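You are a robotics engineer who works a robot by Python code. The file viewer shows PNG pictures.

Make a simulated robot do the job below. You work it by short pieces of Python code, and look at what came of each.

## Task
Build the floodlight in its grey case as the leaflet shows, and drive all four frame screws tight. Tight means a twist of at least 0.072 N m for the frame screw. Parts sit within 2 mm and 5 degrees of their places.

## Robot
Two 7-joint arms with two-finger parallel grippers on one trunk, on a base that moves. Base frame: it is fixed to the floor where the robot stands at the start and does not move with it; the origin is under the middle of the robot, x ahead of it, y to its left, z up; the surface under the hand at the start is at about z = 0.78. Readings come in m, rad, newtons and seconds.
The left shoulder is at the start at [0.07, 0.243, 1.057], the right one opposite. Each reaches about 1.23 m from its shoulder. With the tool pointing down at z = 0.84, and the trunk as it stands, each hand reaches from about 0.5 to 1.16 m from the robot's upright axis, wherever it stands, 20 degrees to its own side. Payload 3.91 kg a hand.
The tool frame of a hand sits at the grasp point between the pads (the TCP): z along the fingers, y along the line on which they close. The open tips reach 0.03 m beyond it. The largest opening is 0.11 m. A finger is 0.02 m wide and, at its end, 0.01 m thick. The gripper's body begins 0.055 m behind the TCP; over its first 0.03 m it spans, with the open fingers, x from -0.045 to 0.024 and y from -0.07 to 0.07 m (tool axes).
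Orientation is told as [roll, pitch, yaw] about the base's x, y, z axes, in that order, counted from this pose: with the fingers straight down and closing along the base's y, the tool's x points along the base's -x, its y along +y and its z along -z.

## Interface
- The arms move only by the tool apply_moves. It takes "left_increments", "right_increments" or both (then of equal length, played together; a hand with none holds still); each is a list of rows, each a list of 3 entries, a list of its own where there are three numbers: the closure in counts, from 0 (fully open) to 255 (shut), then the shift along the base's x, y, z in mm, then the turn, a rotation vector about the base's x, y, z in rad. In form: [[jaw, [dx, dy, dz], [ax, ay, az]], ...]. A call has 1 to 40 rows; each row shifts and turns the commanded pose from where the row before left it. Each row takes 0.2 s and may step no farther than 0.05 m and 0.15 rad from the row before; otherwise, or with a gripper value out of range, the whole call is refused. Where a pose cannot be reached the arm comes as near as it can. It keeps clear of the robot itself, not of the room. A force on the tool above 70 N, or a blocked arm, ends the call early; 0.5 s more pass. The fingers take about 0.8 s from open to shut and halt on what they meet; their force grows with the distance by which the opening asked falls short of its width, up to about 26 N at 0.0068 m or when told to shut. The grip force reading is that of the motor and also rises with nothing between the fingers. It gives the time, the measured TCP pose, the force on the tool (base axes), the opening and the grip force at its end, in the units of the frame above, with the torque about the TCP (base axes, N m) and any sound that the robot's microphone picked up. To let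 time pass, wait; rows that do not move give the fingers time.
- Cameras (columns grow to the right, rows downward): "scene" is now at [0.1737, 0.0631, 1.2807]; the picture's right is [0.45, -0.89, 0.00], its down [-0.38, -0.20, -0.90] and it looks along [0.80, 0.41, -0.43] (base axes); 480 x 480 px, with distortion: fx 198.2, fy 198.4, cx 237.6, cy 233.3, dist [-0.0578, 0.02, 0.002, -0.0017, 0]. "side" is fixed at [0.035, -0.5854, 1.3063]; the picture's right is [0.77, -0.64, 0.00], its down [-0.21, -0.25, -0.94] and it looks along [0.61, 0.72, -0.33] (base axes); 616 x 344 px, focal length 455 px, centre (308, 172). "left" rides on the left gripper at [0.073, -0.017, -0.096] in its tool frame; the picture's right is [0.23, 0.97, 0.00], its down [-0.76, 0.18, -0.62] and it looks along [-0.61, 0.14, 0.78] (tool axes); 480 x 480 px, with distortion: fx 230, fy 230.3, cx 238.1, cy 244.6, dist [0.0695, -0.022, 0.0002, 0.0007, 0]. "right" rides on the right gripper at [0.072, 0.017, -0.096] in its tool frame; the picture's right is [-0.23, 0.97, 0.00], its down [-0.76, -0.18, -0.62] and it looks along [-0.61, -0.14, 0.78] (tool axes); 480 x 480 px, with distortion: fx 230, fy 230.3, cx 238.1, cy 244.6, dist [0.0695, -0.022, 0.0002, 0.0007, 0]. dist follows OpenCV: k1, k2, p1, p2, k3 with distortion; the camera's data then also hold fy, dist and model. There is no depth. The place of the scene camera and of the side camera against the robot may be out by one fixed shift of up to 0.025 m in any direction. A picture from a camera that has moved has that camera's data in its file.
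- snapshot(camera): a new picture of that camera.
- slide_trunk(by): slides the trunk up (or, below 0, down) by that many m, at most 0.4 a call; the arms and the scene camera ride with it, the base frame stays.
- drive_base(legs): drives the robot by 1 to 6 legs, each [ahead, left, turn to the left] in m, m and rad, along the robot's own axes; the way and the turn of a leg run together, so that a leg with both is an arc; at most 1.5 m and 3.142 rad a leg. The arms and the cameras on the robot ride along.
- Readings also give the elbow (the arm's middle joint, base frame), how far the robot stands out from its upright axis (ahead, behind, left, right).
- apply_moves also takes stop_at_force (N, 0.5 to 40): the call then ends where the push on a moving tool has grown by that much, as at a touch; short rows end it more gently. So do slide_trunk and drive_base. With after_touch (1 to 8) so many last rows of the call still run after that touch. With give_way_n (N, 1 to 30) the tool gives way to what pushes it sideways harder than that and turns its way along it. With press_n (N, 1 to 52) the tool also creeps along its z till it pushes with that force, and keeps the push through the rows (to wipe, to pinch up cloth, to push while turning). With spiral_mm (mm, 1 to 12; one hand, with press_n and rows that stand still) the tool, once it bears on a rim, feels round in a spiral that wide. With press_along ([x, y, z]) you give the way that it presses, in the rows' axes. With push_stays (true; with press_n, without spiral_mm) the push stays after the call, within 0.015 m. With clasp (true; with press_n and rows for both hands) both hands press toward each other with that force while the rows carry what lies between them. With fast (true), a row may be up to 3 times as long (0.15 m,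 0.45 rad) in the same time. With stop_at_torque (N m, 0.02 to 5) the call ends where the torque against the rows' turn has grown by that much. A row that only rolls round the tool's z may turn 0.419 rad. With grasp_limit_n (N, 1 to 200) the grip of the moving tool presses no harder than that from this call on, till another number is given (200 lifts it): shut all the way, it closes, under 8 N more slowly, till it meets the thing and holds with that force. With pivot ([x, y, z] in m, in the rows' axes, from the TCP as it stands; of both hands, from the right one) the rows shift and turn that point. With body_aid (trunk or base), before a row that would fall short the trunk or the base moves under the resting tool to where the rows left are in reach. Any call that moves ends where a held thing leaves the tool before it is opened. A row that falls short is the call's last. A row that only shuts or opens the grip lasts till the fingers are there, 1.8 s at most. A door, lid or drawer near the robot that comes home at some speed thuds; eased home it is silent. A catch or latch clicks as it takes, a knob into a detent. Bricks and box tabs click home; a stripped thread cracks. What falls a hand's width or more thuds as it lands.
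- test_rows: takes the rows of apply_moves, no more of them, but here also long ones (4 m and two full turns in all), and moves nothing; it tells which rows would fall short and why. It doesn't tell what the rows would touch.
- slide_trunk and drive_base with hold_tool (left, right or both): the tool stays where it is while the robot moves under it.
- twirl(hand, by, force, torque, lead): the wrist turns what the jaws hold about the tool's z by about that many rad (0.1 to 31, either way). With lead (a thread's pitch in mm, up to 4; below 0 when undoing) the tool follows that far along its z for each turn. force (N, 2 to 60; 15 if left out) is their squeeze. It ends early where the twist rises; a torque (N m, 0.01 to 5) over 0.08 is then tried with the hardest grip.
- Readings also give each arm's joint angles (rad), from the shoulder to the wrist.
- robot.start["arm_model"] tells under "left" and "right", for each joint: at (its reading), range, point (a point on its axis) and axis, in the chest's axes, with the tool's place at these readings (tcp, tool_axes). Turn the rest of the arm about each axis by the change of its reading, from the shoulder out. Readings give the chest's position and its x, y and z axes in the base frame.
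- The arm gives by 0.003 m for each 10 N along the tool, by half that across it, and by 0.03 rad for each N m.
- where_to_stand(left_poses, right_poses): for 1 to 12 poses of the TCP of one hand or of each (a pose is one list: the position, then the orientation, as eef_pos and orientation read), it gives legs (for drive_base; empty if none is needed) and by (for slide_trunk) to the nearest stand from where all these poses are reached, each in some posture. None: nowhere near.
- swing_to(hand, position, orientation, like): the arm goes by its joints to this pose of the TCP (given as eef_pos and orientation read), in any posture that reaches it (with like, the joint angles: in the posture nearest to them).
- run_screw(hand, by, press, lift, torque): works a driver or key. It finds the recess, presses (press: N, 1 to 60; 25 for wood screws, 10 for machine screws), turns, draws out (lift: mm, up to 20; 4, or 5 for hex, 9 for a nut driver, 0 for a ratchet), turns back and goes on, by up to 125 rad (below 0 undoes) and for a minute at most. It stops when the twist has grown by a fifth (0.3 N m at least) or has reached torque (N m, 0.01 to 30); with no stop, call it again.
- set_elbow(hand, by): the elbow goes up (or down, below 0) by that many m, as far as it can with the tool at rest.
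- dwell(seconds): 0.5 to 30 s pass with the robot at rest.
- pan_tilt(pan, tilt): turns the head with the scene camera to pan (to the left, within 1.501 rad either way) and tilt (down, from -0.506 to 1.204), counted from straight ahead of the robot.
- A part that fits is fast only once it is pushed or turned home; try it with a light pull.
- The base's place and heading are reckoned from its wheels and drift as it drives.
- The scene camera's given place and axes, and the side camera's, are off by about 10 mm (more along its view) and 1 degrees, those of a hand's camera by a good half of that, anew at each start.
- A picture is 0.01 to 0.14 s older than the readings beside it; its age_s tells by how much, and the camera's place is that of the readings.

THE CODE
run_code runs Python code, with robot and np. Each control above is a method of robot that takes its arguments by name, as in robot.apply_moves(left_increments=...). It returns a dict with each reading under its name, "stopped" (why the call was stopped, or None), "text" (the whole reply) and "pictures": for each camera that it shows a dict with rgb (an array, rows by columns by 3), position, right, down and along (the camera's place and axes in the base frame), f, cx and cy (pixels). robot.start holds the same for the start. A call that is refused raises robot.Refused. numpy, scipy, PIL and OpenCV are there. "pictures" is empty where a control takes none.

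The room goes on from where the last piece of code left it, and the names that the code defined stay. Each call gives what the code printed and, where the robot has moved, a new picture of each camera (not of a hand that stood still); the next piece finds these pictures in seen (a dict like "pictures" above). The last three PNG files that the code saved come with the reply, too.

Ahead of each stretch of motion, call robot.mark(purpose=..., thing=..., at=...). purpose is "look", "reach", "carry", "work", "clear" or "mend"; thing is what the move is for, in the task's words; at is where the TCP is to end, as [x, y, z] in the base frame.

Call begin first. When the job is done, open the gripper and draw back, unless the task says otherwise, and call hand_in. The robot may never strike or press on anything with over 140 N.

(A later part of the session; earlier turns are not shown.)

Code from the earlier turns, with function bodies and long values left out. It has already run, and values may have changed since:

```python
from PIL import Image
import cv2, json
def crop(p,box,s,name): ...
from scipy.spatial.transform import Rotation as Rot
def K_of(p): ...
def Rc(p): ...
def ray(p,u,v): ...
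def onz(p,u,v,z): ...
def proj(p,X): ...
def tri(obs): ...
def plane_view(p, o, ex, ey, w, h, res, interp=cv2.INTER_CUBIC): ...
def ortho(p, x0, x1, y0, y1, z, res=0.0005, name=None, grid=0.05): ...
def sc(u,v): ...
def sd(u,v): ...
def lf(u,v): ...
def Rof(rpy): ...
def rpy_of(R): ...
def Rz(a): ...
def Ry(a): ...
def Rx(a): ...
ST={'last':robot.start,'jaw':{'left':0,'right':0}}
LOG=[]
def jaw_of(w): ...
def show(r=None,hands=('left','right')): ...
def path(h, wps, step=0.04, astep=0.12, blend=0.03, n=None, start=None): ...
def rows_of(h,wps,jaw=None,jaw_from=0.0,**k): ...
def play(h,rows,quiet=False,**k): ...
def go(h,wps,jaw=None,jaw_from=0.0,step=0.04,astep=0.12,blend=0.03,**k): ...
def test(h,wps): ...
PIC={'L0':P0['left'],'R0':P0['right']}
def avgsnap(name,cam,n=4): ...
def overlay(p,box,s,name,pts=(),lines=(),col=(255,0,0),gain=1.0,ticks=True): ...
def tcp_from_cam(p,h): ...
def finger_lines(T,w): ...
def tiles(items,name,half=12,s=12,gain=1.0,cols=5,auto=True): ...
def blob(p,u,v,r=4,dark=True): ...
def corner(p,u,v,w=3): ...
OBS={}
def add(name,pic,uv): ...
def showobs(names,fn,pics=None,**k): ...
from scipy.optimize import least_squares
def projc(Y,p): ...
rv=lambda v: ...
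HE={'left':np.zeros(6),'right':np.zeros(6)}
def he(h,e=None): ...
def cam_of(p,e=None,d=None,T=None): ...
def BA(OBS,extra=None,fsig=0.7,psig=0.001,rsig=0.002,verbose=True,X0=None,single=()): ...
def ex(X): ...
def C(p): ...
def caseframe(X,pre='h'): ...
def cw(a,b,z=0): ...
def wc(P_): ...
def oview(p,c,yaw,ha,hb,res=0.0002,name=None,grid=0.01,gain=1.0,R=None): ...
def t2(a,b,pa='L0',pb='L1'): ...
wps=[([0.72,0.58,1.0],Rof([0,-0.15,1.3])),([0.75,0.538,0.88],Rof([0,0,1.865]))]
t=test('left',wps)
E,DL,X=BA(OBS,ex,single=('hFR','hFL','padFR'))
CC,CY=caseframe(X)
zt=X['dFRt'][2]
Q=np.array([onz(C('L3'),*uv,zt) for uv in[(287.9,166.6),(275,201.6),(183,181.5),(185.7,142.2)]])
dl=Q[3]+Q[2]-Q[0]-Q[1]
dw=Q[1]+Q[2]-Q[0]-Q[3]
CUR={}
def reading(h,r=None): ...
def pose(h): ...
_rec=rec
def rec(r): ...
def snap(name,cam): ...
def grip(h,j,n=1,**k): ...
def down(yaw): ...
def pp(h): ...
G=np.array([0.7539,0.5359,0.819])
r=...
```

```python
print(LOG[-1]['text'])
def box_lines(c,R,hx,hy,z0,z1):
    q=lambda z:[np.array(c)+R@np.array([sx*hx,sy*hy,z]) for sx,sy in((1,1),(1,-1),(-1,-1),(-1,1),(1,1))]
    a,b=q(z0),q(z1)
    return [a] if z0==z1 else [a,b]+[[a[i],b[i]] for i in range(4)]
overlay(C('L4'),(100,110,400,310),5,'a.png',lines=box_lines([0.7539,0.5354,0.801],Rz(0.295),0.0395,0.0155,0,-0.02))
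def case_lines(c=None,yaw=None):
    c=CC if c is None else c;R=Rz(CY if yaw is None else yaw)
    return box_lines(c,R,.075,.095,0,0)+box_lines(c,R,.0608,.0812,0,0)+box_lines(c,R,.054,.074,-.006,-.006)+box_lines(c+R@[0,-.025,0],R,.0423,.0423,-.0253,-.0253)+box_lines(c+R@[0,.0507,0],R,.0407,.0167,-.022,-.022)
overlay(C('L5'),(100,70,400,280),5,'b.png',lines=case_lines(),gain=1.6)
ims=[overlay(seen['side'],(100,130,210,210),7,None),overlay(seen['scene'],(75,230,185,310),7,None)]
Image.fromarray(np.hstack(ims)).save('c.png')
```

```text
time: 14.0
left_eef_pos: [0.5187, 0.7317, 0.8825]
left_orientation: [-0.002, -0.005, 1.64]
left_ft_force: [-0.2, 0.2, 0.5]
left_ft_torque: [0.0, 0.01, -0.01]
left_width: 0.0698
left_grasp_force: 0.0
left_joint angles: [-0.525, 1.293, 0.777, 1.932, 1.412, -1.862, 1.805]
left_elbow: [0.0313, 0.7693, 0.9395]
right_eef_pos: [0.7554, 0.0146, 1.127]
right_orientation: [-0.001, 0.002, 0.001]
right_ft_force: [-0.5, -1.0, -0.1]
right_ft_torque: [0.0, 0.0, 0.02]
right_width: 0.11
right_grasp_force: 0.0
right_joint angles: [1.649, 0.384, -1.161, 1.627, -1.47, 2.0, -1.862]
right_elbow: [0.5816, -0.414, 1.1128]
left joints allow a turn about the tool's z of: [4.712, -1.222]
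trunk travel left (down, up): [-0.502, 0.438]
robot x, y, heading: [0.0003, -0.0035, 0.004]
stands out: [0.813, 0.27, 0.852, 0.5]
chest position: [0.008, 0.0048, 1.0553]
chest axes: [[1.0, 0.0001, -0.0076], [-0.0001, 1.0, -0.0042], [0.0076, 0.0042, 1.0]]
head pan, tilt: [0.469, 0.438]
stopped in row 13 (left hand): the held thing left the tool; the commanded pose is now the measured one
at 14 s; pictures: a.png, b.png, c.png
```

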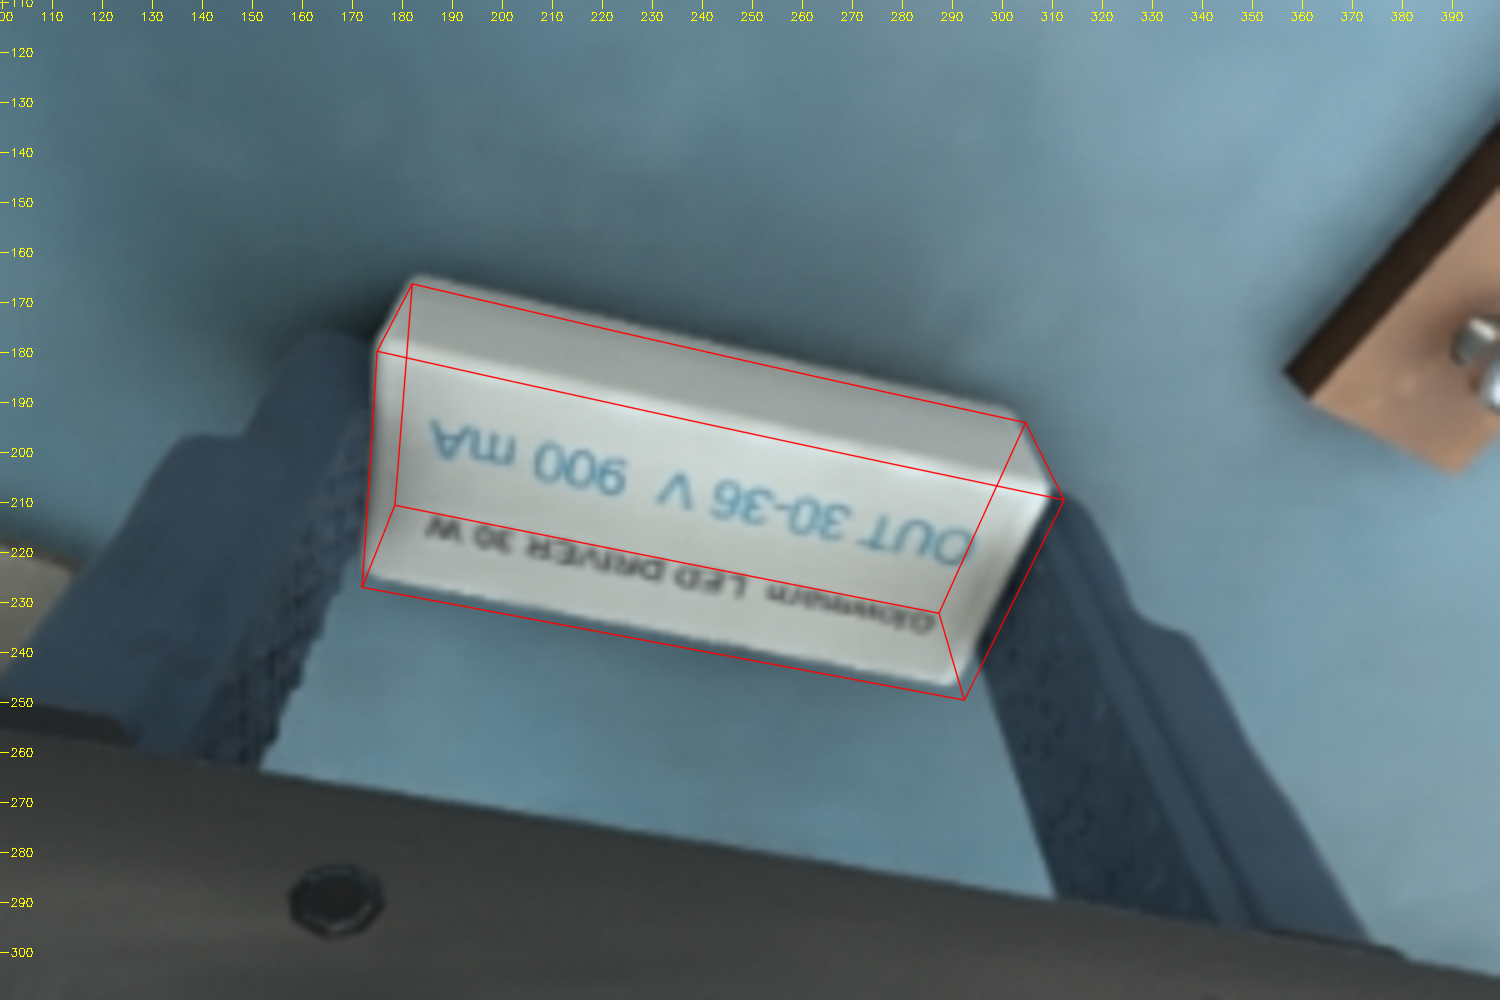

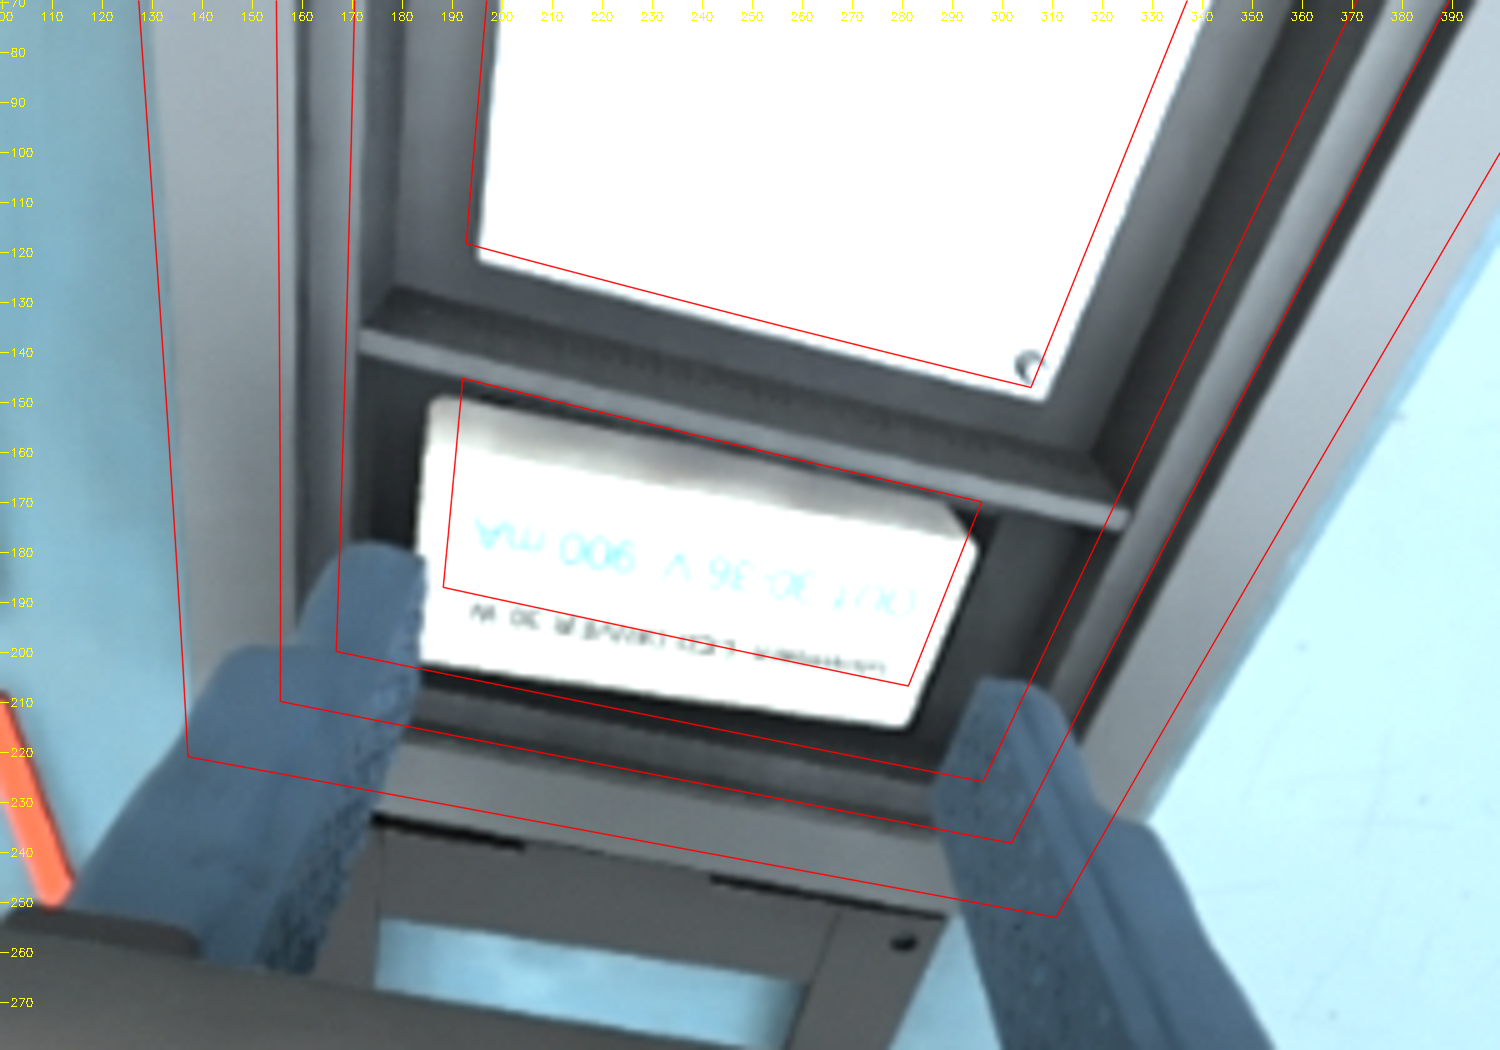

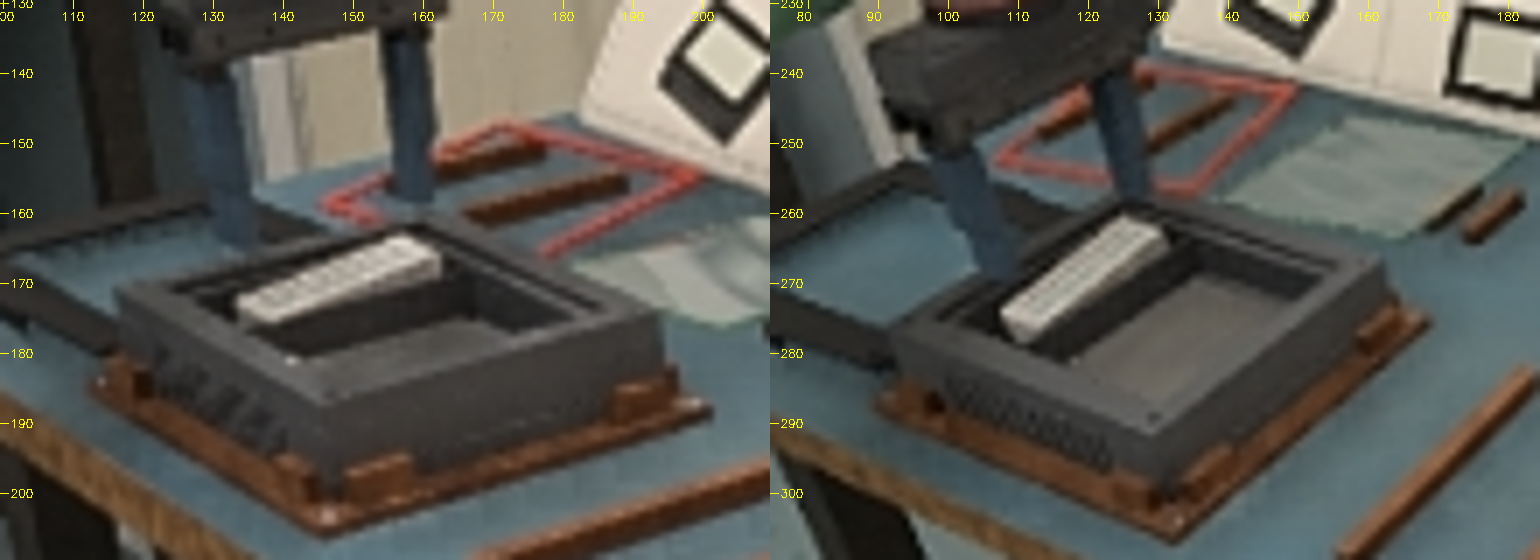

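```python
from scipy.ndimage import map_coordinates, gaussian_filter
def hand_mask(p,grow=3):
    h=p['cam'];a,B=he(h);m=np.zeros((480,480),'u1');w=p.get('w',0.11)
    def bx(x0,x1,y0,y1,z0,z1):
        Q=np.array([[x,y,z] for x in(x0,x1) for y in np.linspace(y0,y1,4) for z in np.linspace(z0,z1,4)])
        cv2.fillConvexPoly(m,cv2.convexHull(projc((Q-a)@B,p).astype('f4')).round().astype(np.int32),1)
    for s in(-1,1):
        bx(-.01,.01,s*w/2,s*(w/2+.01),0,.03);bx(-.01,.01,s*w/2,s*(w/2+.015),-.042,.003)
    poly=[(0,262),(35,238),(75,243),(330,294),(420,304),(480,370),(480,480),(0,480)] if h=='left' else [(0,362),(48,296),(150,288),(420,244),(480,236),(480,480),(0,480)]
    cv2.fillPoly(m,[np.array(poly,np.int32)],1)
    return cv2.dilate(m,np.ones((2*grow+1,)*2,'u1'))>0
def find_edge(c,P0_,P1_,pol=0,rad=3,n=None,chan=None,mask=None,thr=1.5):
    # pol: sign of the brightness step toward the left of the direction P0->P1 as seen from above
    uv=proj(c,[P0_,P1_]);n=n or int(np.clip(np.linalg.norm(np.array(P1_)-P0_)/0.003,4,40))
    t=(np.arange(n)+.5)/n;Q=np.array(P0_)+t[:,None]*(np.array(P1_)-P0_)
    Y=(Q-c['position'])@Rc(c);ok=(Y[:,2]>0.02)&(np.hypot(Y[:,0],Y[:,1])<1.55*Y[:,2])
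    u=proj(c,Q);d=proj(c,Q+1e-3*(np.array(P1_)-P0_))-u;d/=np.linalg.norm(d,axis=1)[:,None]+1e-12;nr=np.c_[d[:,1],-d[:,0]]
    g=c['rgb'].astype(float)@np.array(chan if chan is not None else [1/3]*3)
    s=np.arange(-rad-1,rad+1.01,0.125);out=[]
    for i in range(n):
        if not ok[i] or not(3<u[i,0]<476 and 3<u[i,1]<476): continue
        if mask is not None and mask[int(u[i,1]),int(u[i,0])]: continue
        pr=np.mean([map_coordinates(g,(u[i]+k*d[i]+s[:,None]*nr[i]).T[::-1],order=1,mode='nearest') for k in(-1.5,-.75,0,.75,1.5)],0)
        gr=gaussian_filter(pr,4,order=1,mode='nearest')*8;sc_=np.abs(gr) if pol==0 else gr*pol
        j=8+np.argmax(sc_[8:-8])
        if sc_[j]<thr or j==8 or j==len(s)-9: continue
        out.append((t[i],*(u[i]+s[j]*nr[i]),*nr[i]))
    return np.array(out).reshape(-1,5)
def efit(model,x0,sig,pics,rads=(5,2.5,1.5),psig=0.001,rsig=0.002,d0=None,verbose=True,masks=None,esig=0.6,pts=None):
    # model(x,pic)-> list of (name,P0,P1,pol[,chan]); x0, sig: dicts
    keys=list(sig);x=np.r_[[x0[k] for k in keys],np.concatenate([(d0 or DL).get(p,np.zeros(6)) for p in pics])];xp=np.array([x0[k] for k in keys]);sg=np.array([sig[k] for k in keys]);nk=len(keys)
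    M={p:hand_mask(PIC[p])|((masks or {}).get(p,False)) for p in pics}
    D_=lambda x:{**x0,**dict(zip(keys,x[:nk]))}
    fixed=psig is None;dfix=x[nk:].copy()
    for rad in rads:
        ms={}
        for i,p in enumerate(pics):
            c=cam_of(p,None,x[nk+6*i:nk+6*i+6])
            ms[p]=[find_edge(c,s[1],s[2],s[3],rad,chan=s[4] if len(s)>4 else None,mask=M[p]) for s in model(D_(x),p)]
        def f(x,rep=False):
            r=[(x[:nk]-xp)/sg]
            for i,p in enumerate(pics):
                d=x[nk+6*i:nk+6*i+6];c=cam_of(p,None,d);Rcc=Rc(c)
                r+=[(d-dfix[6*i:6*i+6])/1e-6] if fixed else [d[:3]/psig,d[3:]/rsig];txt=[]
                for s,m in zip(model(D_(x),p),ms[p]):
                    if len(m)==0: continue
                    Q=np.array(s[1])+m[:,:1]*(np.array(s[2])-s[1]);e=((projc((Q-c['position'])@Rcc,c)-m[:,1:3])*m[:,3:5]).sum(1)
                    r.append(np.sign(e)*np.sqrt(np.log1p((e/0.5)**2))*0.5/esig);txt.append('%s:%d %.2f~%.2f'%(s[0],len(m),np.median(e),e.std()))
                if pts:
                    for nme,Q,uv in pts(D_(x),p):
                        e=projc((np.array(Q)-c['position'])@Rcc,c)[0]-uv;r.append(e/0.25);txt.append('%s %s'%(nme,e.round(1)))
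                if rep: print(p,(d*1000).round(1),' | '.join(txt))
            return np.concatenate(r)
        s=least_squares(f,x,x_scale=1e-3);x=s.x
    if verbose:
        f(x,True);sd_=np.sqrt(np.diag(np.linalg.inv(s.jac.T@s.jac)));print('  '.join('%s=%.2f(%.2f)'%(k,x[i]*1000,sd_[i]*1000) for i,k in enumerate(keys)))
    return D_(x),{p:x[nk+6*i:nk+6*i+6] for i,p in enumerate(pics)}
def rect(name,c,R,ha,hb,z,pol,sides='BLFR',chan=None,trim=0.002):
    # counter-clockwise from above: inside is to the left; pol=+1: inside brighter
    q={'B':((ha,-hb+trim),(ha,hb-trim)),'L':((ha-trim,hb),(-ha+trim,hb)),'F':((-ha,hb-trim),(-ha,-hb+trim)),'R':((-ha+trim,-hb),(ha-trim,-hb))}
    return [(name+s,np.array(c)+R@[*q[s][0],z],np.array(c)+R@[*q[s][1],z],pol,chan) for s in sides]
def cm(x,p):
    c=np.array([x['x'],x['y'],x['z']]);R=Rz(x['yaw'])
    return rect('rec',c,R,x['ra'],x['rb'],0,-1)+rect('pad',c+R@[x['pa'],x['pb'],0],R,x['ph'],x['ph'],x['pz'],1)
def cpts(x,p):
    c=np.array([x['x'],x['y'],x['z']]);R=Rz(x['yaw'])
    return [(n,c+R@[sa*x['ha'],sb*x['hb'],0],OBS[n][p]) for n,sa,sb in(('hBR',1,-1),('hBL',1,1),('hFR',-1,-1),('hFL',-1,1)) if p in OBS[n]]
x0=dict(x=CC[0],y=CC[1],z=CC[2],yaw=CY,ra=.0608,rb=.0812,pa=0,pb=-.025,ph=.0423,pz=-.0253,ha=.0675,hb=.0875)
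DL['L5']=np.array([.002,-.001,.001,0,0,0])
CM,d=efit(cm,x0,{k:0.01 for k in x0},['L0','L1','L5'],rads=(3,2,1.5),pts=cpts)
DL.update(d);CC=np.array([CM['x'],CM['y'],CM['z']]);CY=CM['yaw']
overlay(C('L5'),(100,70,400,280),5,'a.png',lines=[s[1:3] for s in cm(CM,0)],gain=1.0)
oview(C('L5'),cw(0,0,-.006),CY,0.085,0.105,0.00015,'b.png',gain=2)
tiles([('L5',295,178.6),('L5',281,215.2),('L5',184.6,159),('L5',186.2,148.2),('L5',289,169.4)],'c.png')
```

```text
L0 [-0.5  1.6  0.   2.   1.   0.7] recB:40 -0.06~0.09 | recL:15 -0.13~0.04 | recF:36 0.00~0.09 | recR:38 0.00~0.17 | padB:26 0.13~0.09 | padL:26 0.25~0.08 | padF:26 0.06~0.09 | padR:26 0.12~0.10 | hBR [-0. -0.] | hBL [ 0.1 -0.1] | hFR [-0.  -0.1] | hFL [0.  0.1]
L1 [-0.1 -1.1  0.3 -0.8  0.6  0.7] recB:40 0.00~0.08 | recL:38 -0.01~0.09 | recR:30 0.00~0.14 | padB:26 0.00~0.08 | padL:26 0.12~0.08 | padF:12 -0.06~0.08 | padR:24 0.01~0.08 | hBR [ 0.1 -0. ] | hBL [-0.1  0. ]
L5 [ 0.6 -0.5 -0.4 -1.1 -0.2 -0.3] recB:23 0.00~0.07 | recL:23 0.11~0.11 | recF:28 -0.00~0.02 | padB:18 -0.19~0.07 | padL:26 0.00~0.07 | padF:24 -0.06~0.06
x=518.77(0.68)  y=680.71(0.65)  z=827.90(1.40)  yaw=72.95(1.38)  ra=59.94(0.29)  rb=80.76(0.39)  pa=0.03(0.07)  pb=-25.03(0.15)  ph=41.93(0.21)  pz=-25.27(0.30)  ha=66.72(0.35)  hb=86.85(0.44)
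at 14 s; pictures: a.png, b.png, c.png
```

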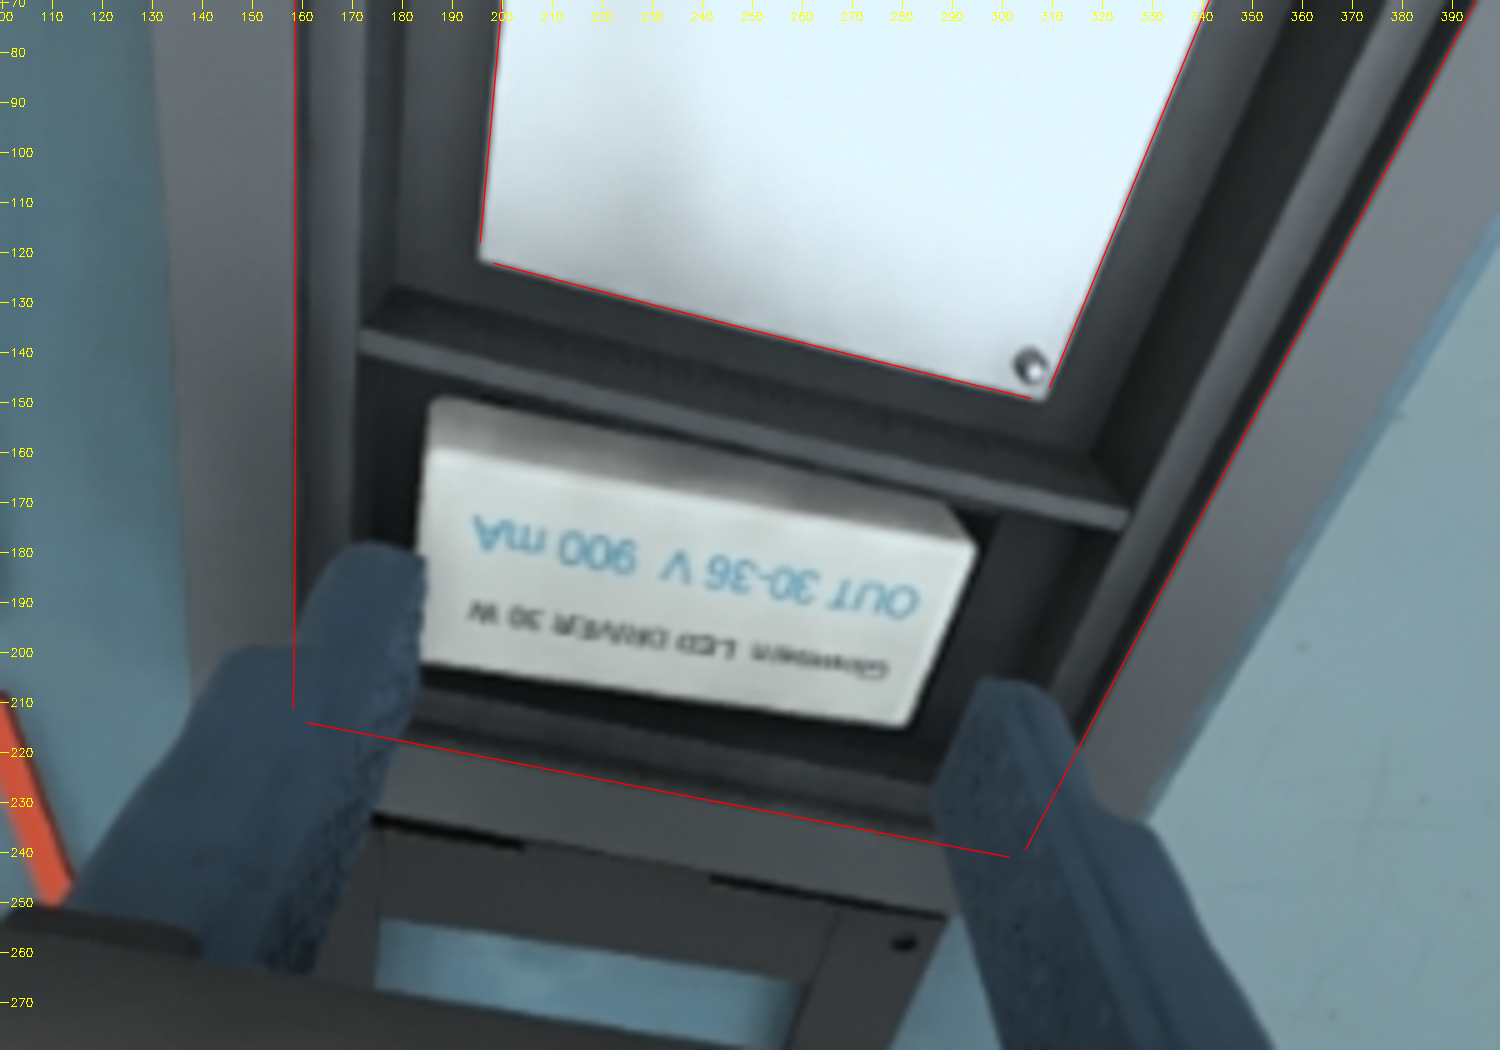

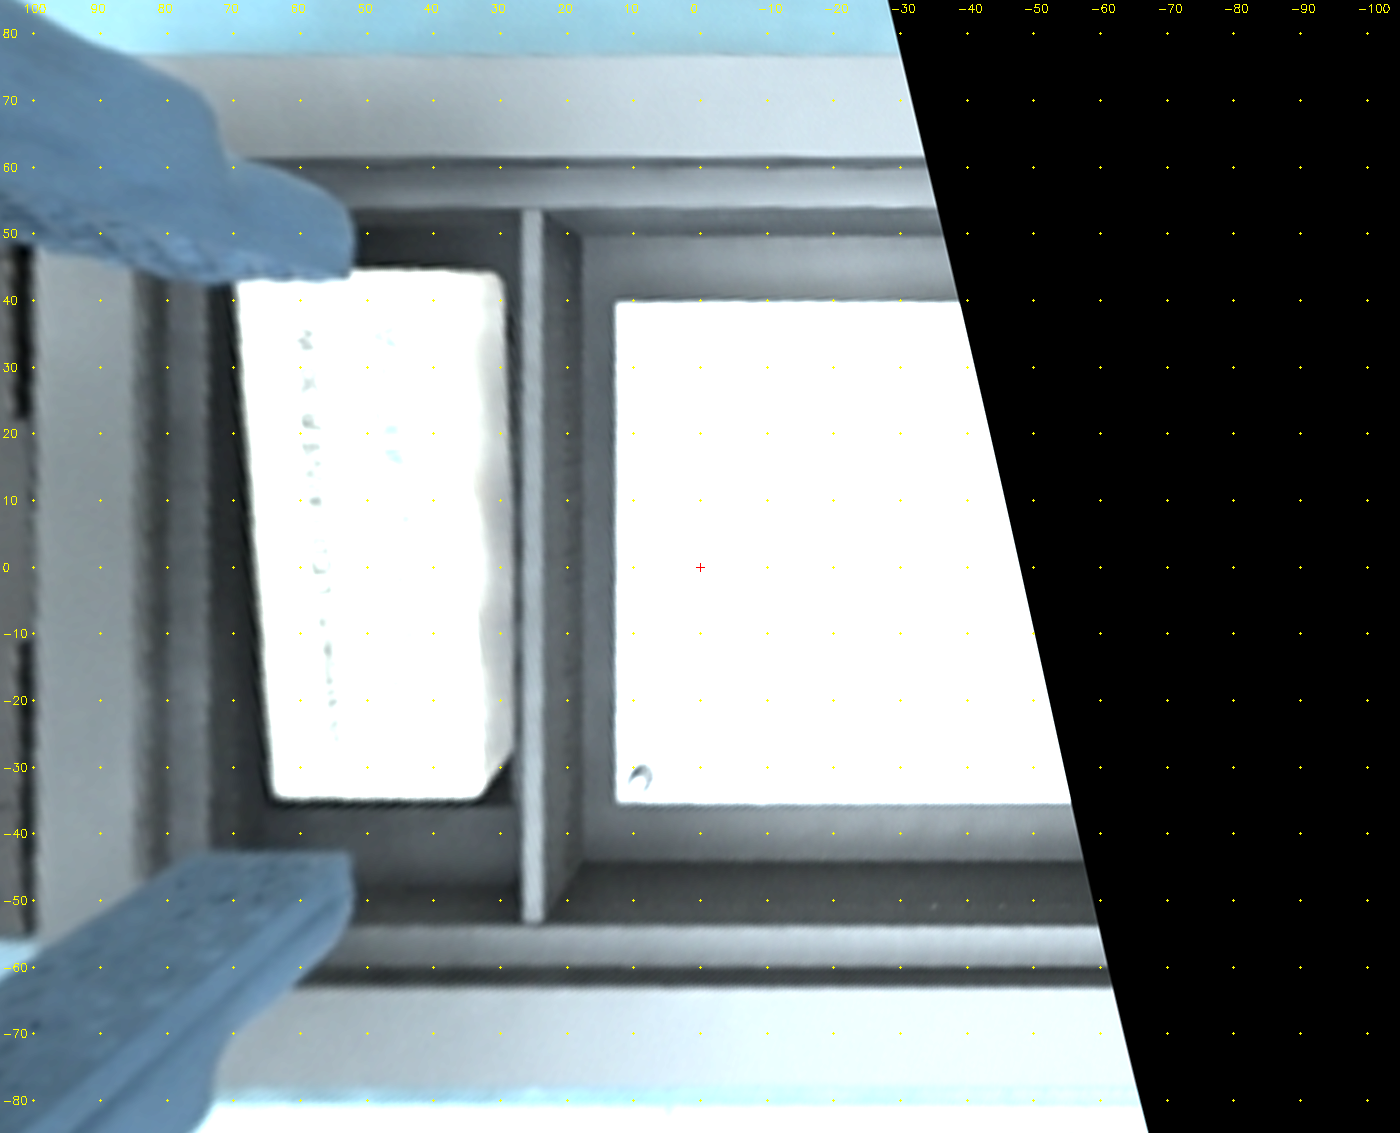

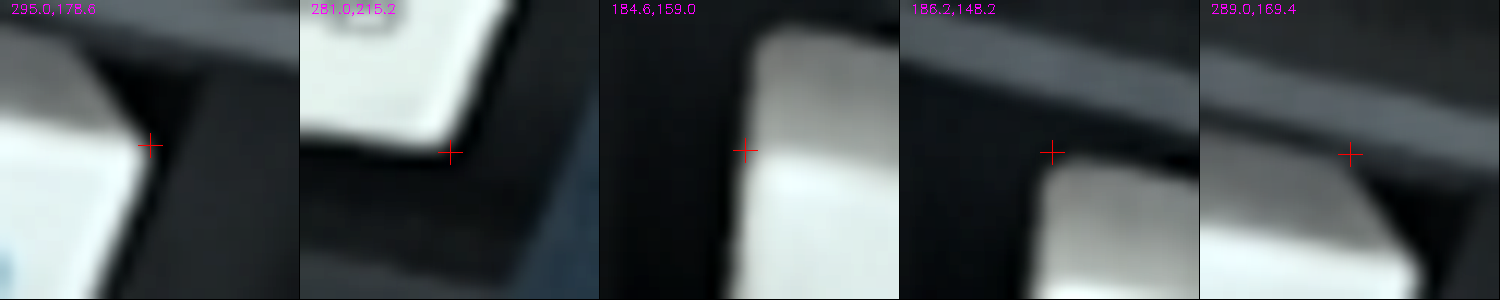

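```python
def fit_rigid(c,mp,uv,t0,R0_,st=0.01,sr=0.2):
    mp=np.array(mp,float);uv=np.array(uv,float)
    f=lambda x:np.r_[(proj(c,t0+x[:3]+mp@(rv(x[3:])@R0_).T)-uv).ravel()/0.4,x[:3]/st,x[3:]/sr]
    s=least_squares(f,np.zeros(6),x_scale=1e-3);print('res',(s.fun[:-6]*0.4).round(1));return t0+s.x[:3],rv(s.x[3:])@R0_
mp=[(-.0395,-.0153,0),(-.0395,.0153,0),(.0395,-.0153,0),(.0395,-.0153,-.02),(.0395,.0153,0)]
t,R=fit_rigid(C('L5'),mp,[(295,178.6),(280.7,215.2),(184.7,159),(186.0,148.4),(181.6,201.6)],cw(0,.05,-.005),Rz(CY))
print(wc(t),Rot.from_matrix(Rz(-CY)@R).as_euler('xyz'))
for q in mp: print(wc(t+R@q)*1000)
def cm2(x,p):
    c=np.array([x['x'],x['y'],x['z']]);R=Rz(x['yaw'])
    o=cm(x,p)+rect('cav',c,R,x['ca'],x['cb'],x['cz'],-1,'BFR' if p=='L5' else 'BLFR')
    return o
CM.update(ca=.0535,cb=.0735,cz=-.006)
CM,d=efit(cm2,CM,{k:0.01 for k in CM},['L0','L1','L5'],rads=(2,1.5),pts=cpts)
DL.update(d);CC=np.array([CM['x'],CM['y'],CM['z']]);CY=CM['yaw']
ims=[oview(C(k),cw(0,0.05,-.022),CY,0.06,0.04,0.00015,None,gain=2.2) for k in('L0','L1')]
Image.fromarray(np.hstack(ims)).save('a.png')
print('TCP in case frame',wc(C('L5')['T'][0]),rpy_of(C('L5')['T'][1]))
```

```text
res [ 0.2  0.4  0.1 -0.5  0.2 -0.1 -0.3  0.5 -0.3 -0.4]
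[ 0.0038  0.049  -0.0025] [ 0.0198 -0.1445 -0.0077]
[-35.3526  33.9694  -8.4567]
[-35.2049  64.5632  -7.8582]
[42.8222 33.3694  2.9161]
[ 45.7038  33.7426 -16.8717]
[42.97   63.9632  3.5145]
L0 [-0.4  1.6  0.2  2.4  1.   0.6] recB:40 -0.00~0.08 | recL:15 -0.12~0.05 | recF:35 -0.00~0.08 | recR:38 0.01~0.16 | padB:26 0.25~0.10 | padL:26 0.26~0.07 | padF:26 0.12~0.09 | padR:26 0.12~0.11 | cavB:40 -0.11~0.11 | cavL:34 -0.11~0.08 | cavF:35 -0.01~0.11 | cavR:34 -0.13~0.09 | hBR [ 0. -0.] | hBL [ 0.1 -0.1] | hFR [-0.  -0.1] | hFL [-0.  0.]
L1 [-0.2 -1.2  0.2 -0.5  0.4  0.9] recB:40 -0.00~0.09 | recL:38 -0.00~0.08 | recR:29 0.02~0.15 | padB:26 -0.00~0.07 | padL:26 0.00~0.08 | padF:12 -0.06~0.06 | padR:24 0.00~0.08 | cavB:40 -0.12~0.14 | cavL:34 -0.00~0.08 | cavF:5 -0.25~0.15 | cavR:28 0.08~0.13 | hBR [ 0.1 -0. ] | hBL [-0.   0.1]
L5 [ 0.6 -0.4 -0.4 -0.7 -0.2 -0.4] recB:23 -0.01~0.06 | recL:23 0.11~0.12 | recF:28 -0.00~0.00 | padB:18 -0.25~0.09 | padL:26 -0.01~0.07 | padF:24 -0.12~0.07 | cavB:24 0.13~0.15 | cavF:30 0.02~0.09
x=518.75(0.68)  y=680.74(0.64)  z=828.18(1.39)  yaw=72.80(1.32)  ra=59.84(0.29)  rb=80.64(0.39)  pa=0.03(0.06)  pb=-24.99(0.15)  ph=41.87(0.21)  pz=-25.23(0.30)  ha=66.67(0.35)  hb=86.79(0.43)  ca=53.75(0.26)  cb=73.68(0.36)  cz=-5.97(0.23)
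TCP in case frame [0.0034 0.0485 0.0526] [-0.0025 -0.0027  1.6398]
at 14 s; pictures: a.png
```

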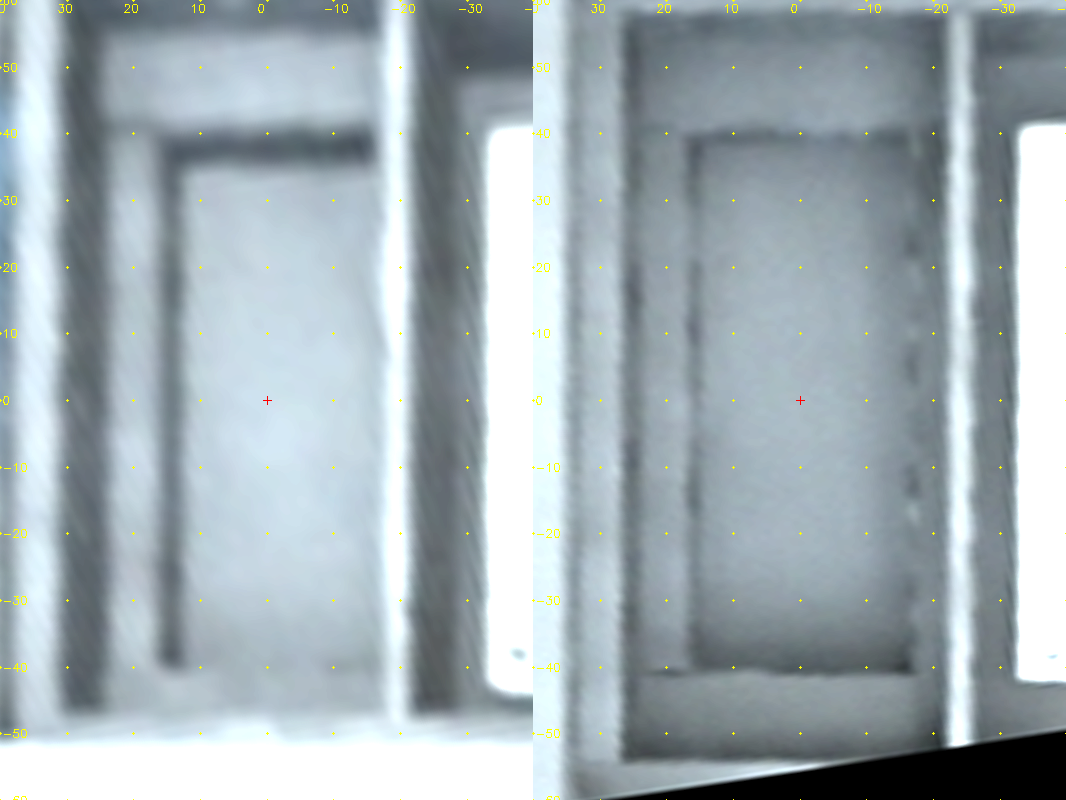

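```python
CUR['left']=C('L5')['T']
robot.mark(purpose='mend',thing='LED driver',at=list(cw(0,0.0495,0.027)))
r=go('left',[(cw(0,0.0495,0.027),down(CY+np.pi/2))],jaw=jaw_of(0.095),step=0.008,stop_at_force=3);pp('left')
if not r['stopped']:
    r=play('left',[[jaw_of(w),[0,0,0],[0,0,0]] for w in(0.086,0.081,0.076)])
p=avgsnap('L6','left',2)
def regcase(pic,model=None,pts=None,rads=(5,2.5,1.5),**k):
    _,d=efit(model or cm2,CM,{},[pic],rads=rads,pts=pts,psig=0.002,**k);DL.update(d);T=C(pic)['T'];CUR[PIC[pic]['cam']]=T
    print('TCP in case',(wc(T[0])*1000).round(2),rpy_of(T[1]),'yaw-CY %.4f'%(rpy_of(T[1])[2]-CY))
regcase('L6',cm)
overlay(C('L6'),(100,70,400,280),5,'a.png',lines=[s[1:3] for s in cm(CM,0)]+box_lines(cw(0,.0495,-.009),Rz(CY),.0395,.0153,0,0));
```

```text
t 15.7 stopped: None
  left [0.5124, 0.7323, 0.8565] [-0.002, -0.004, 1.642] F [0.5, 0.6, 0.4] T [0.01, 0.0, 0.02] w 0.095 g 0.0 q [-0.536, 1.269, 0.754, 1.937, 1.382, -1.836, 1.796]
   left joints allow a turn about the tool's z of [4.712, -1.222]
  cam-TCP left [0.513  0.7316 0.8554] [-0.002  -0.0024  1.64  ]
t 16.7 stopped: None
  left [0.5143, 0.7313, 0.8564] [0.003, -0.002, 1.641] F [0.1, -0.2, 0.0] T [-0.01, -0.01, 0.01] w 0.0761 g 0.1 q [-0.534, 1.271, 0.752, 1.936, 1.386, -1.836, 1.798]
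   left_mean force [0.0, -0.21, 0.08]
   right_mean force [0.09, -0.11, 0.02]
   left joints allow a turn about the tool's z of [4.712, -1.222]
L6 [ 2.3 -0.2  0.4 -1.9  0.   1.2] recB:20 0.12~0.15 | recL:29 0.11~0.11 | recF:26 -0.02~0.06 | padB:16 -0.25~0.12 | padL:26 -0.11~0.07 | padF:23 -0.13~0.05

TCP in case [ 0.15 48.85 27.18] [ 0.002  -0.0001  1.6411] yaw-CY 1.5683
at 17 s; pictures: scene, left, side, a.png
```

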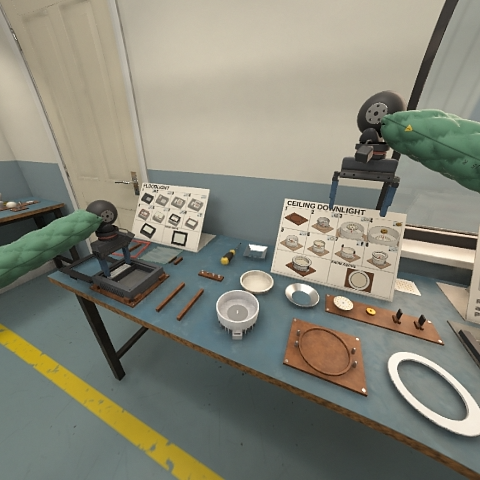

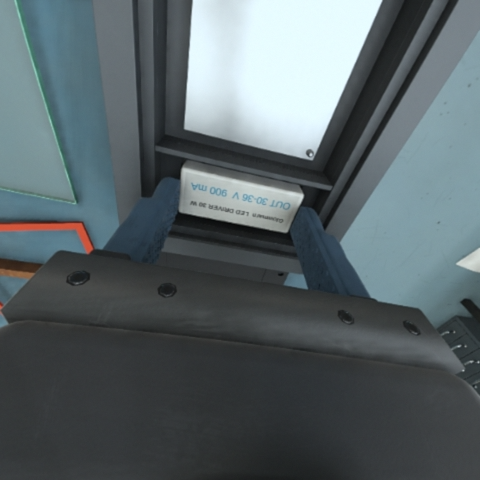

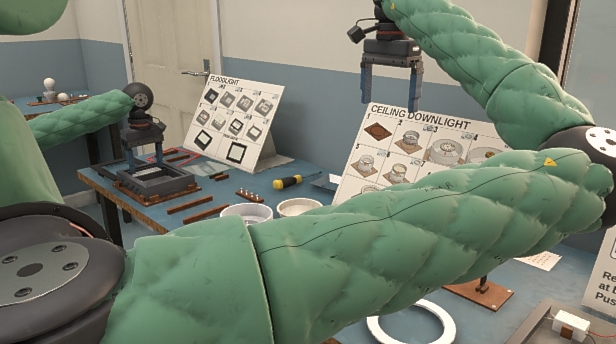

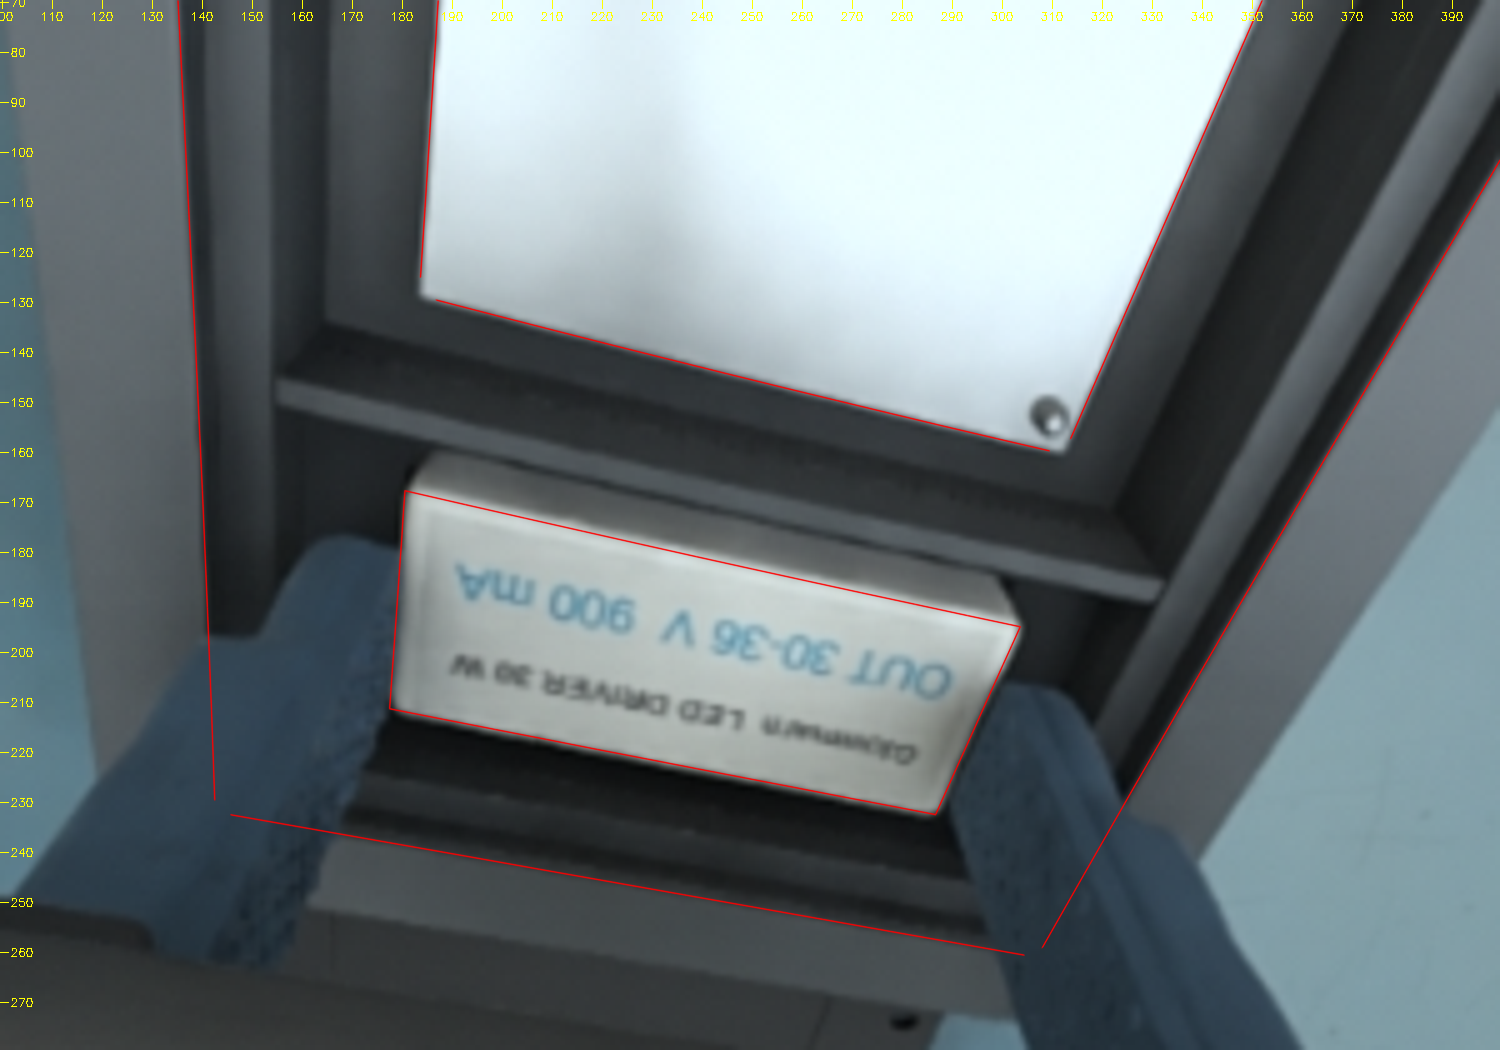

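```python
robot.mark(purpose='work',thing='LED driver',at=list(cw(0,0.0495,0.020)))
r=play('left',[[jaw_of(0.055),[0,0,-1.5],[0,0,0]]]*8,stop_at_force=6);pp('left')
p=avgsnap('L7','left',2);regcase('L7',cm)
overlay(C('L7'),(100,70,400,280),5,'a.png',lines=[s[1:3] for s in cm(CM,0)]+box_lines(cw(0,.0495,-.009),Rz(CY),.0395,.0153,0,0)+finger_lines(C('L7')['T'],p['w']));
```

```text
t 18.4 stopped: stopped in row 6 (left hand): the force on the tool changed by as much as was asked; the commanded pose now lies on the row's line, as far along as the tool got
  left [0.5148, 0.7321, 0.852] [0.003, -0.002, 1.641] F [0.9, 0.5, 0.0] T [-0.01, -0.06, -0.01] w 0.0551 g 0.0 q [-0.532, 1.269, 0.745, 1.932, 1.382, -1.833, 1.794]
   left joints allow a turn about the tool's z of [4.712, -1.222]
   stopped in row 6 (left hand) the force on the tool changed by as much as was asked; the commanded pose now lies on the row's line, as far along as the tool got
  cam-TCP left [0.5146 0.7313 0.8519] [0.0015 0.0009 1.6427]
L7 [ 1.  -0.8 -0.4 -1.2  0.1 -0.6] recB:26 0.01~0.12 | recL:21 0.11~0.10 | recF:28 -0.00~0.06 | padB:16 -0.24~0.07 | padL:26 -0.07~0.08 | padF:22 -0.13~0.06

TCP in case [ 0.44 49.85 23.32] [0.0017 0.0021 1.6421] yaw-CY 1.5693
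at 18 s; pictures: scene, left, side, a.png
```

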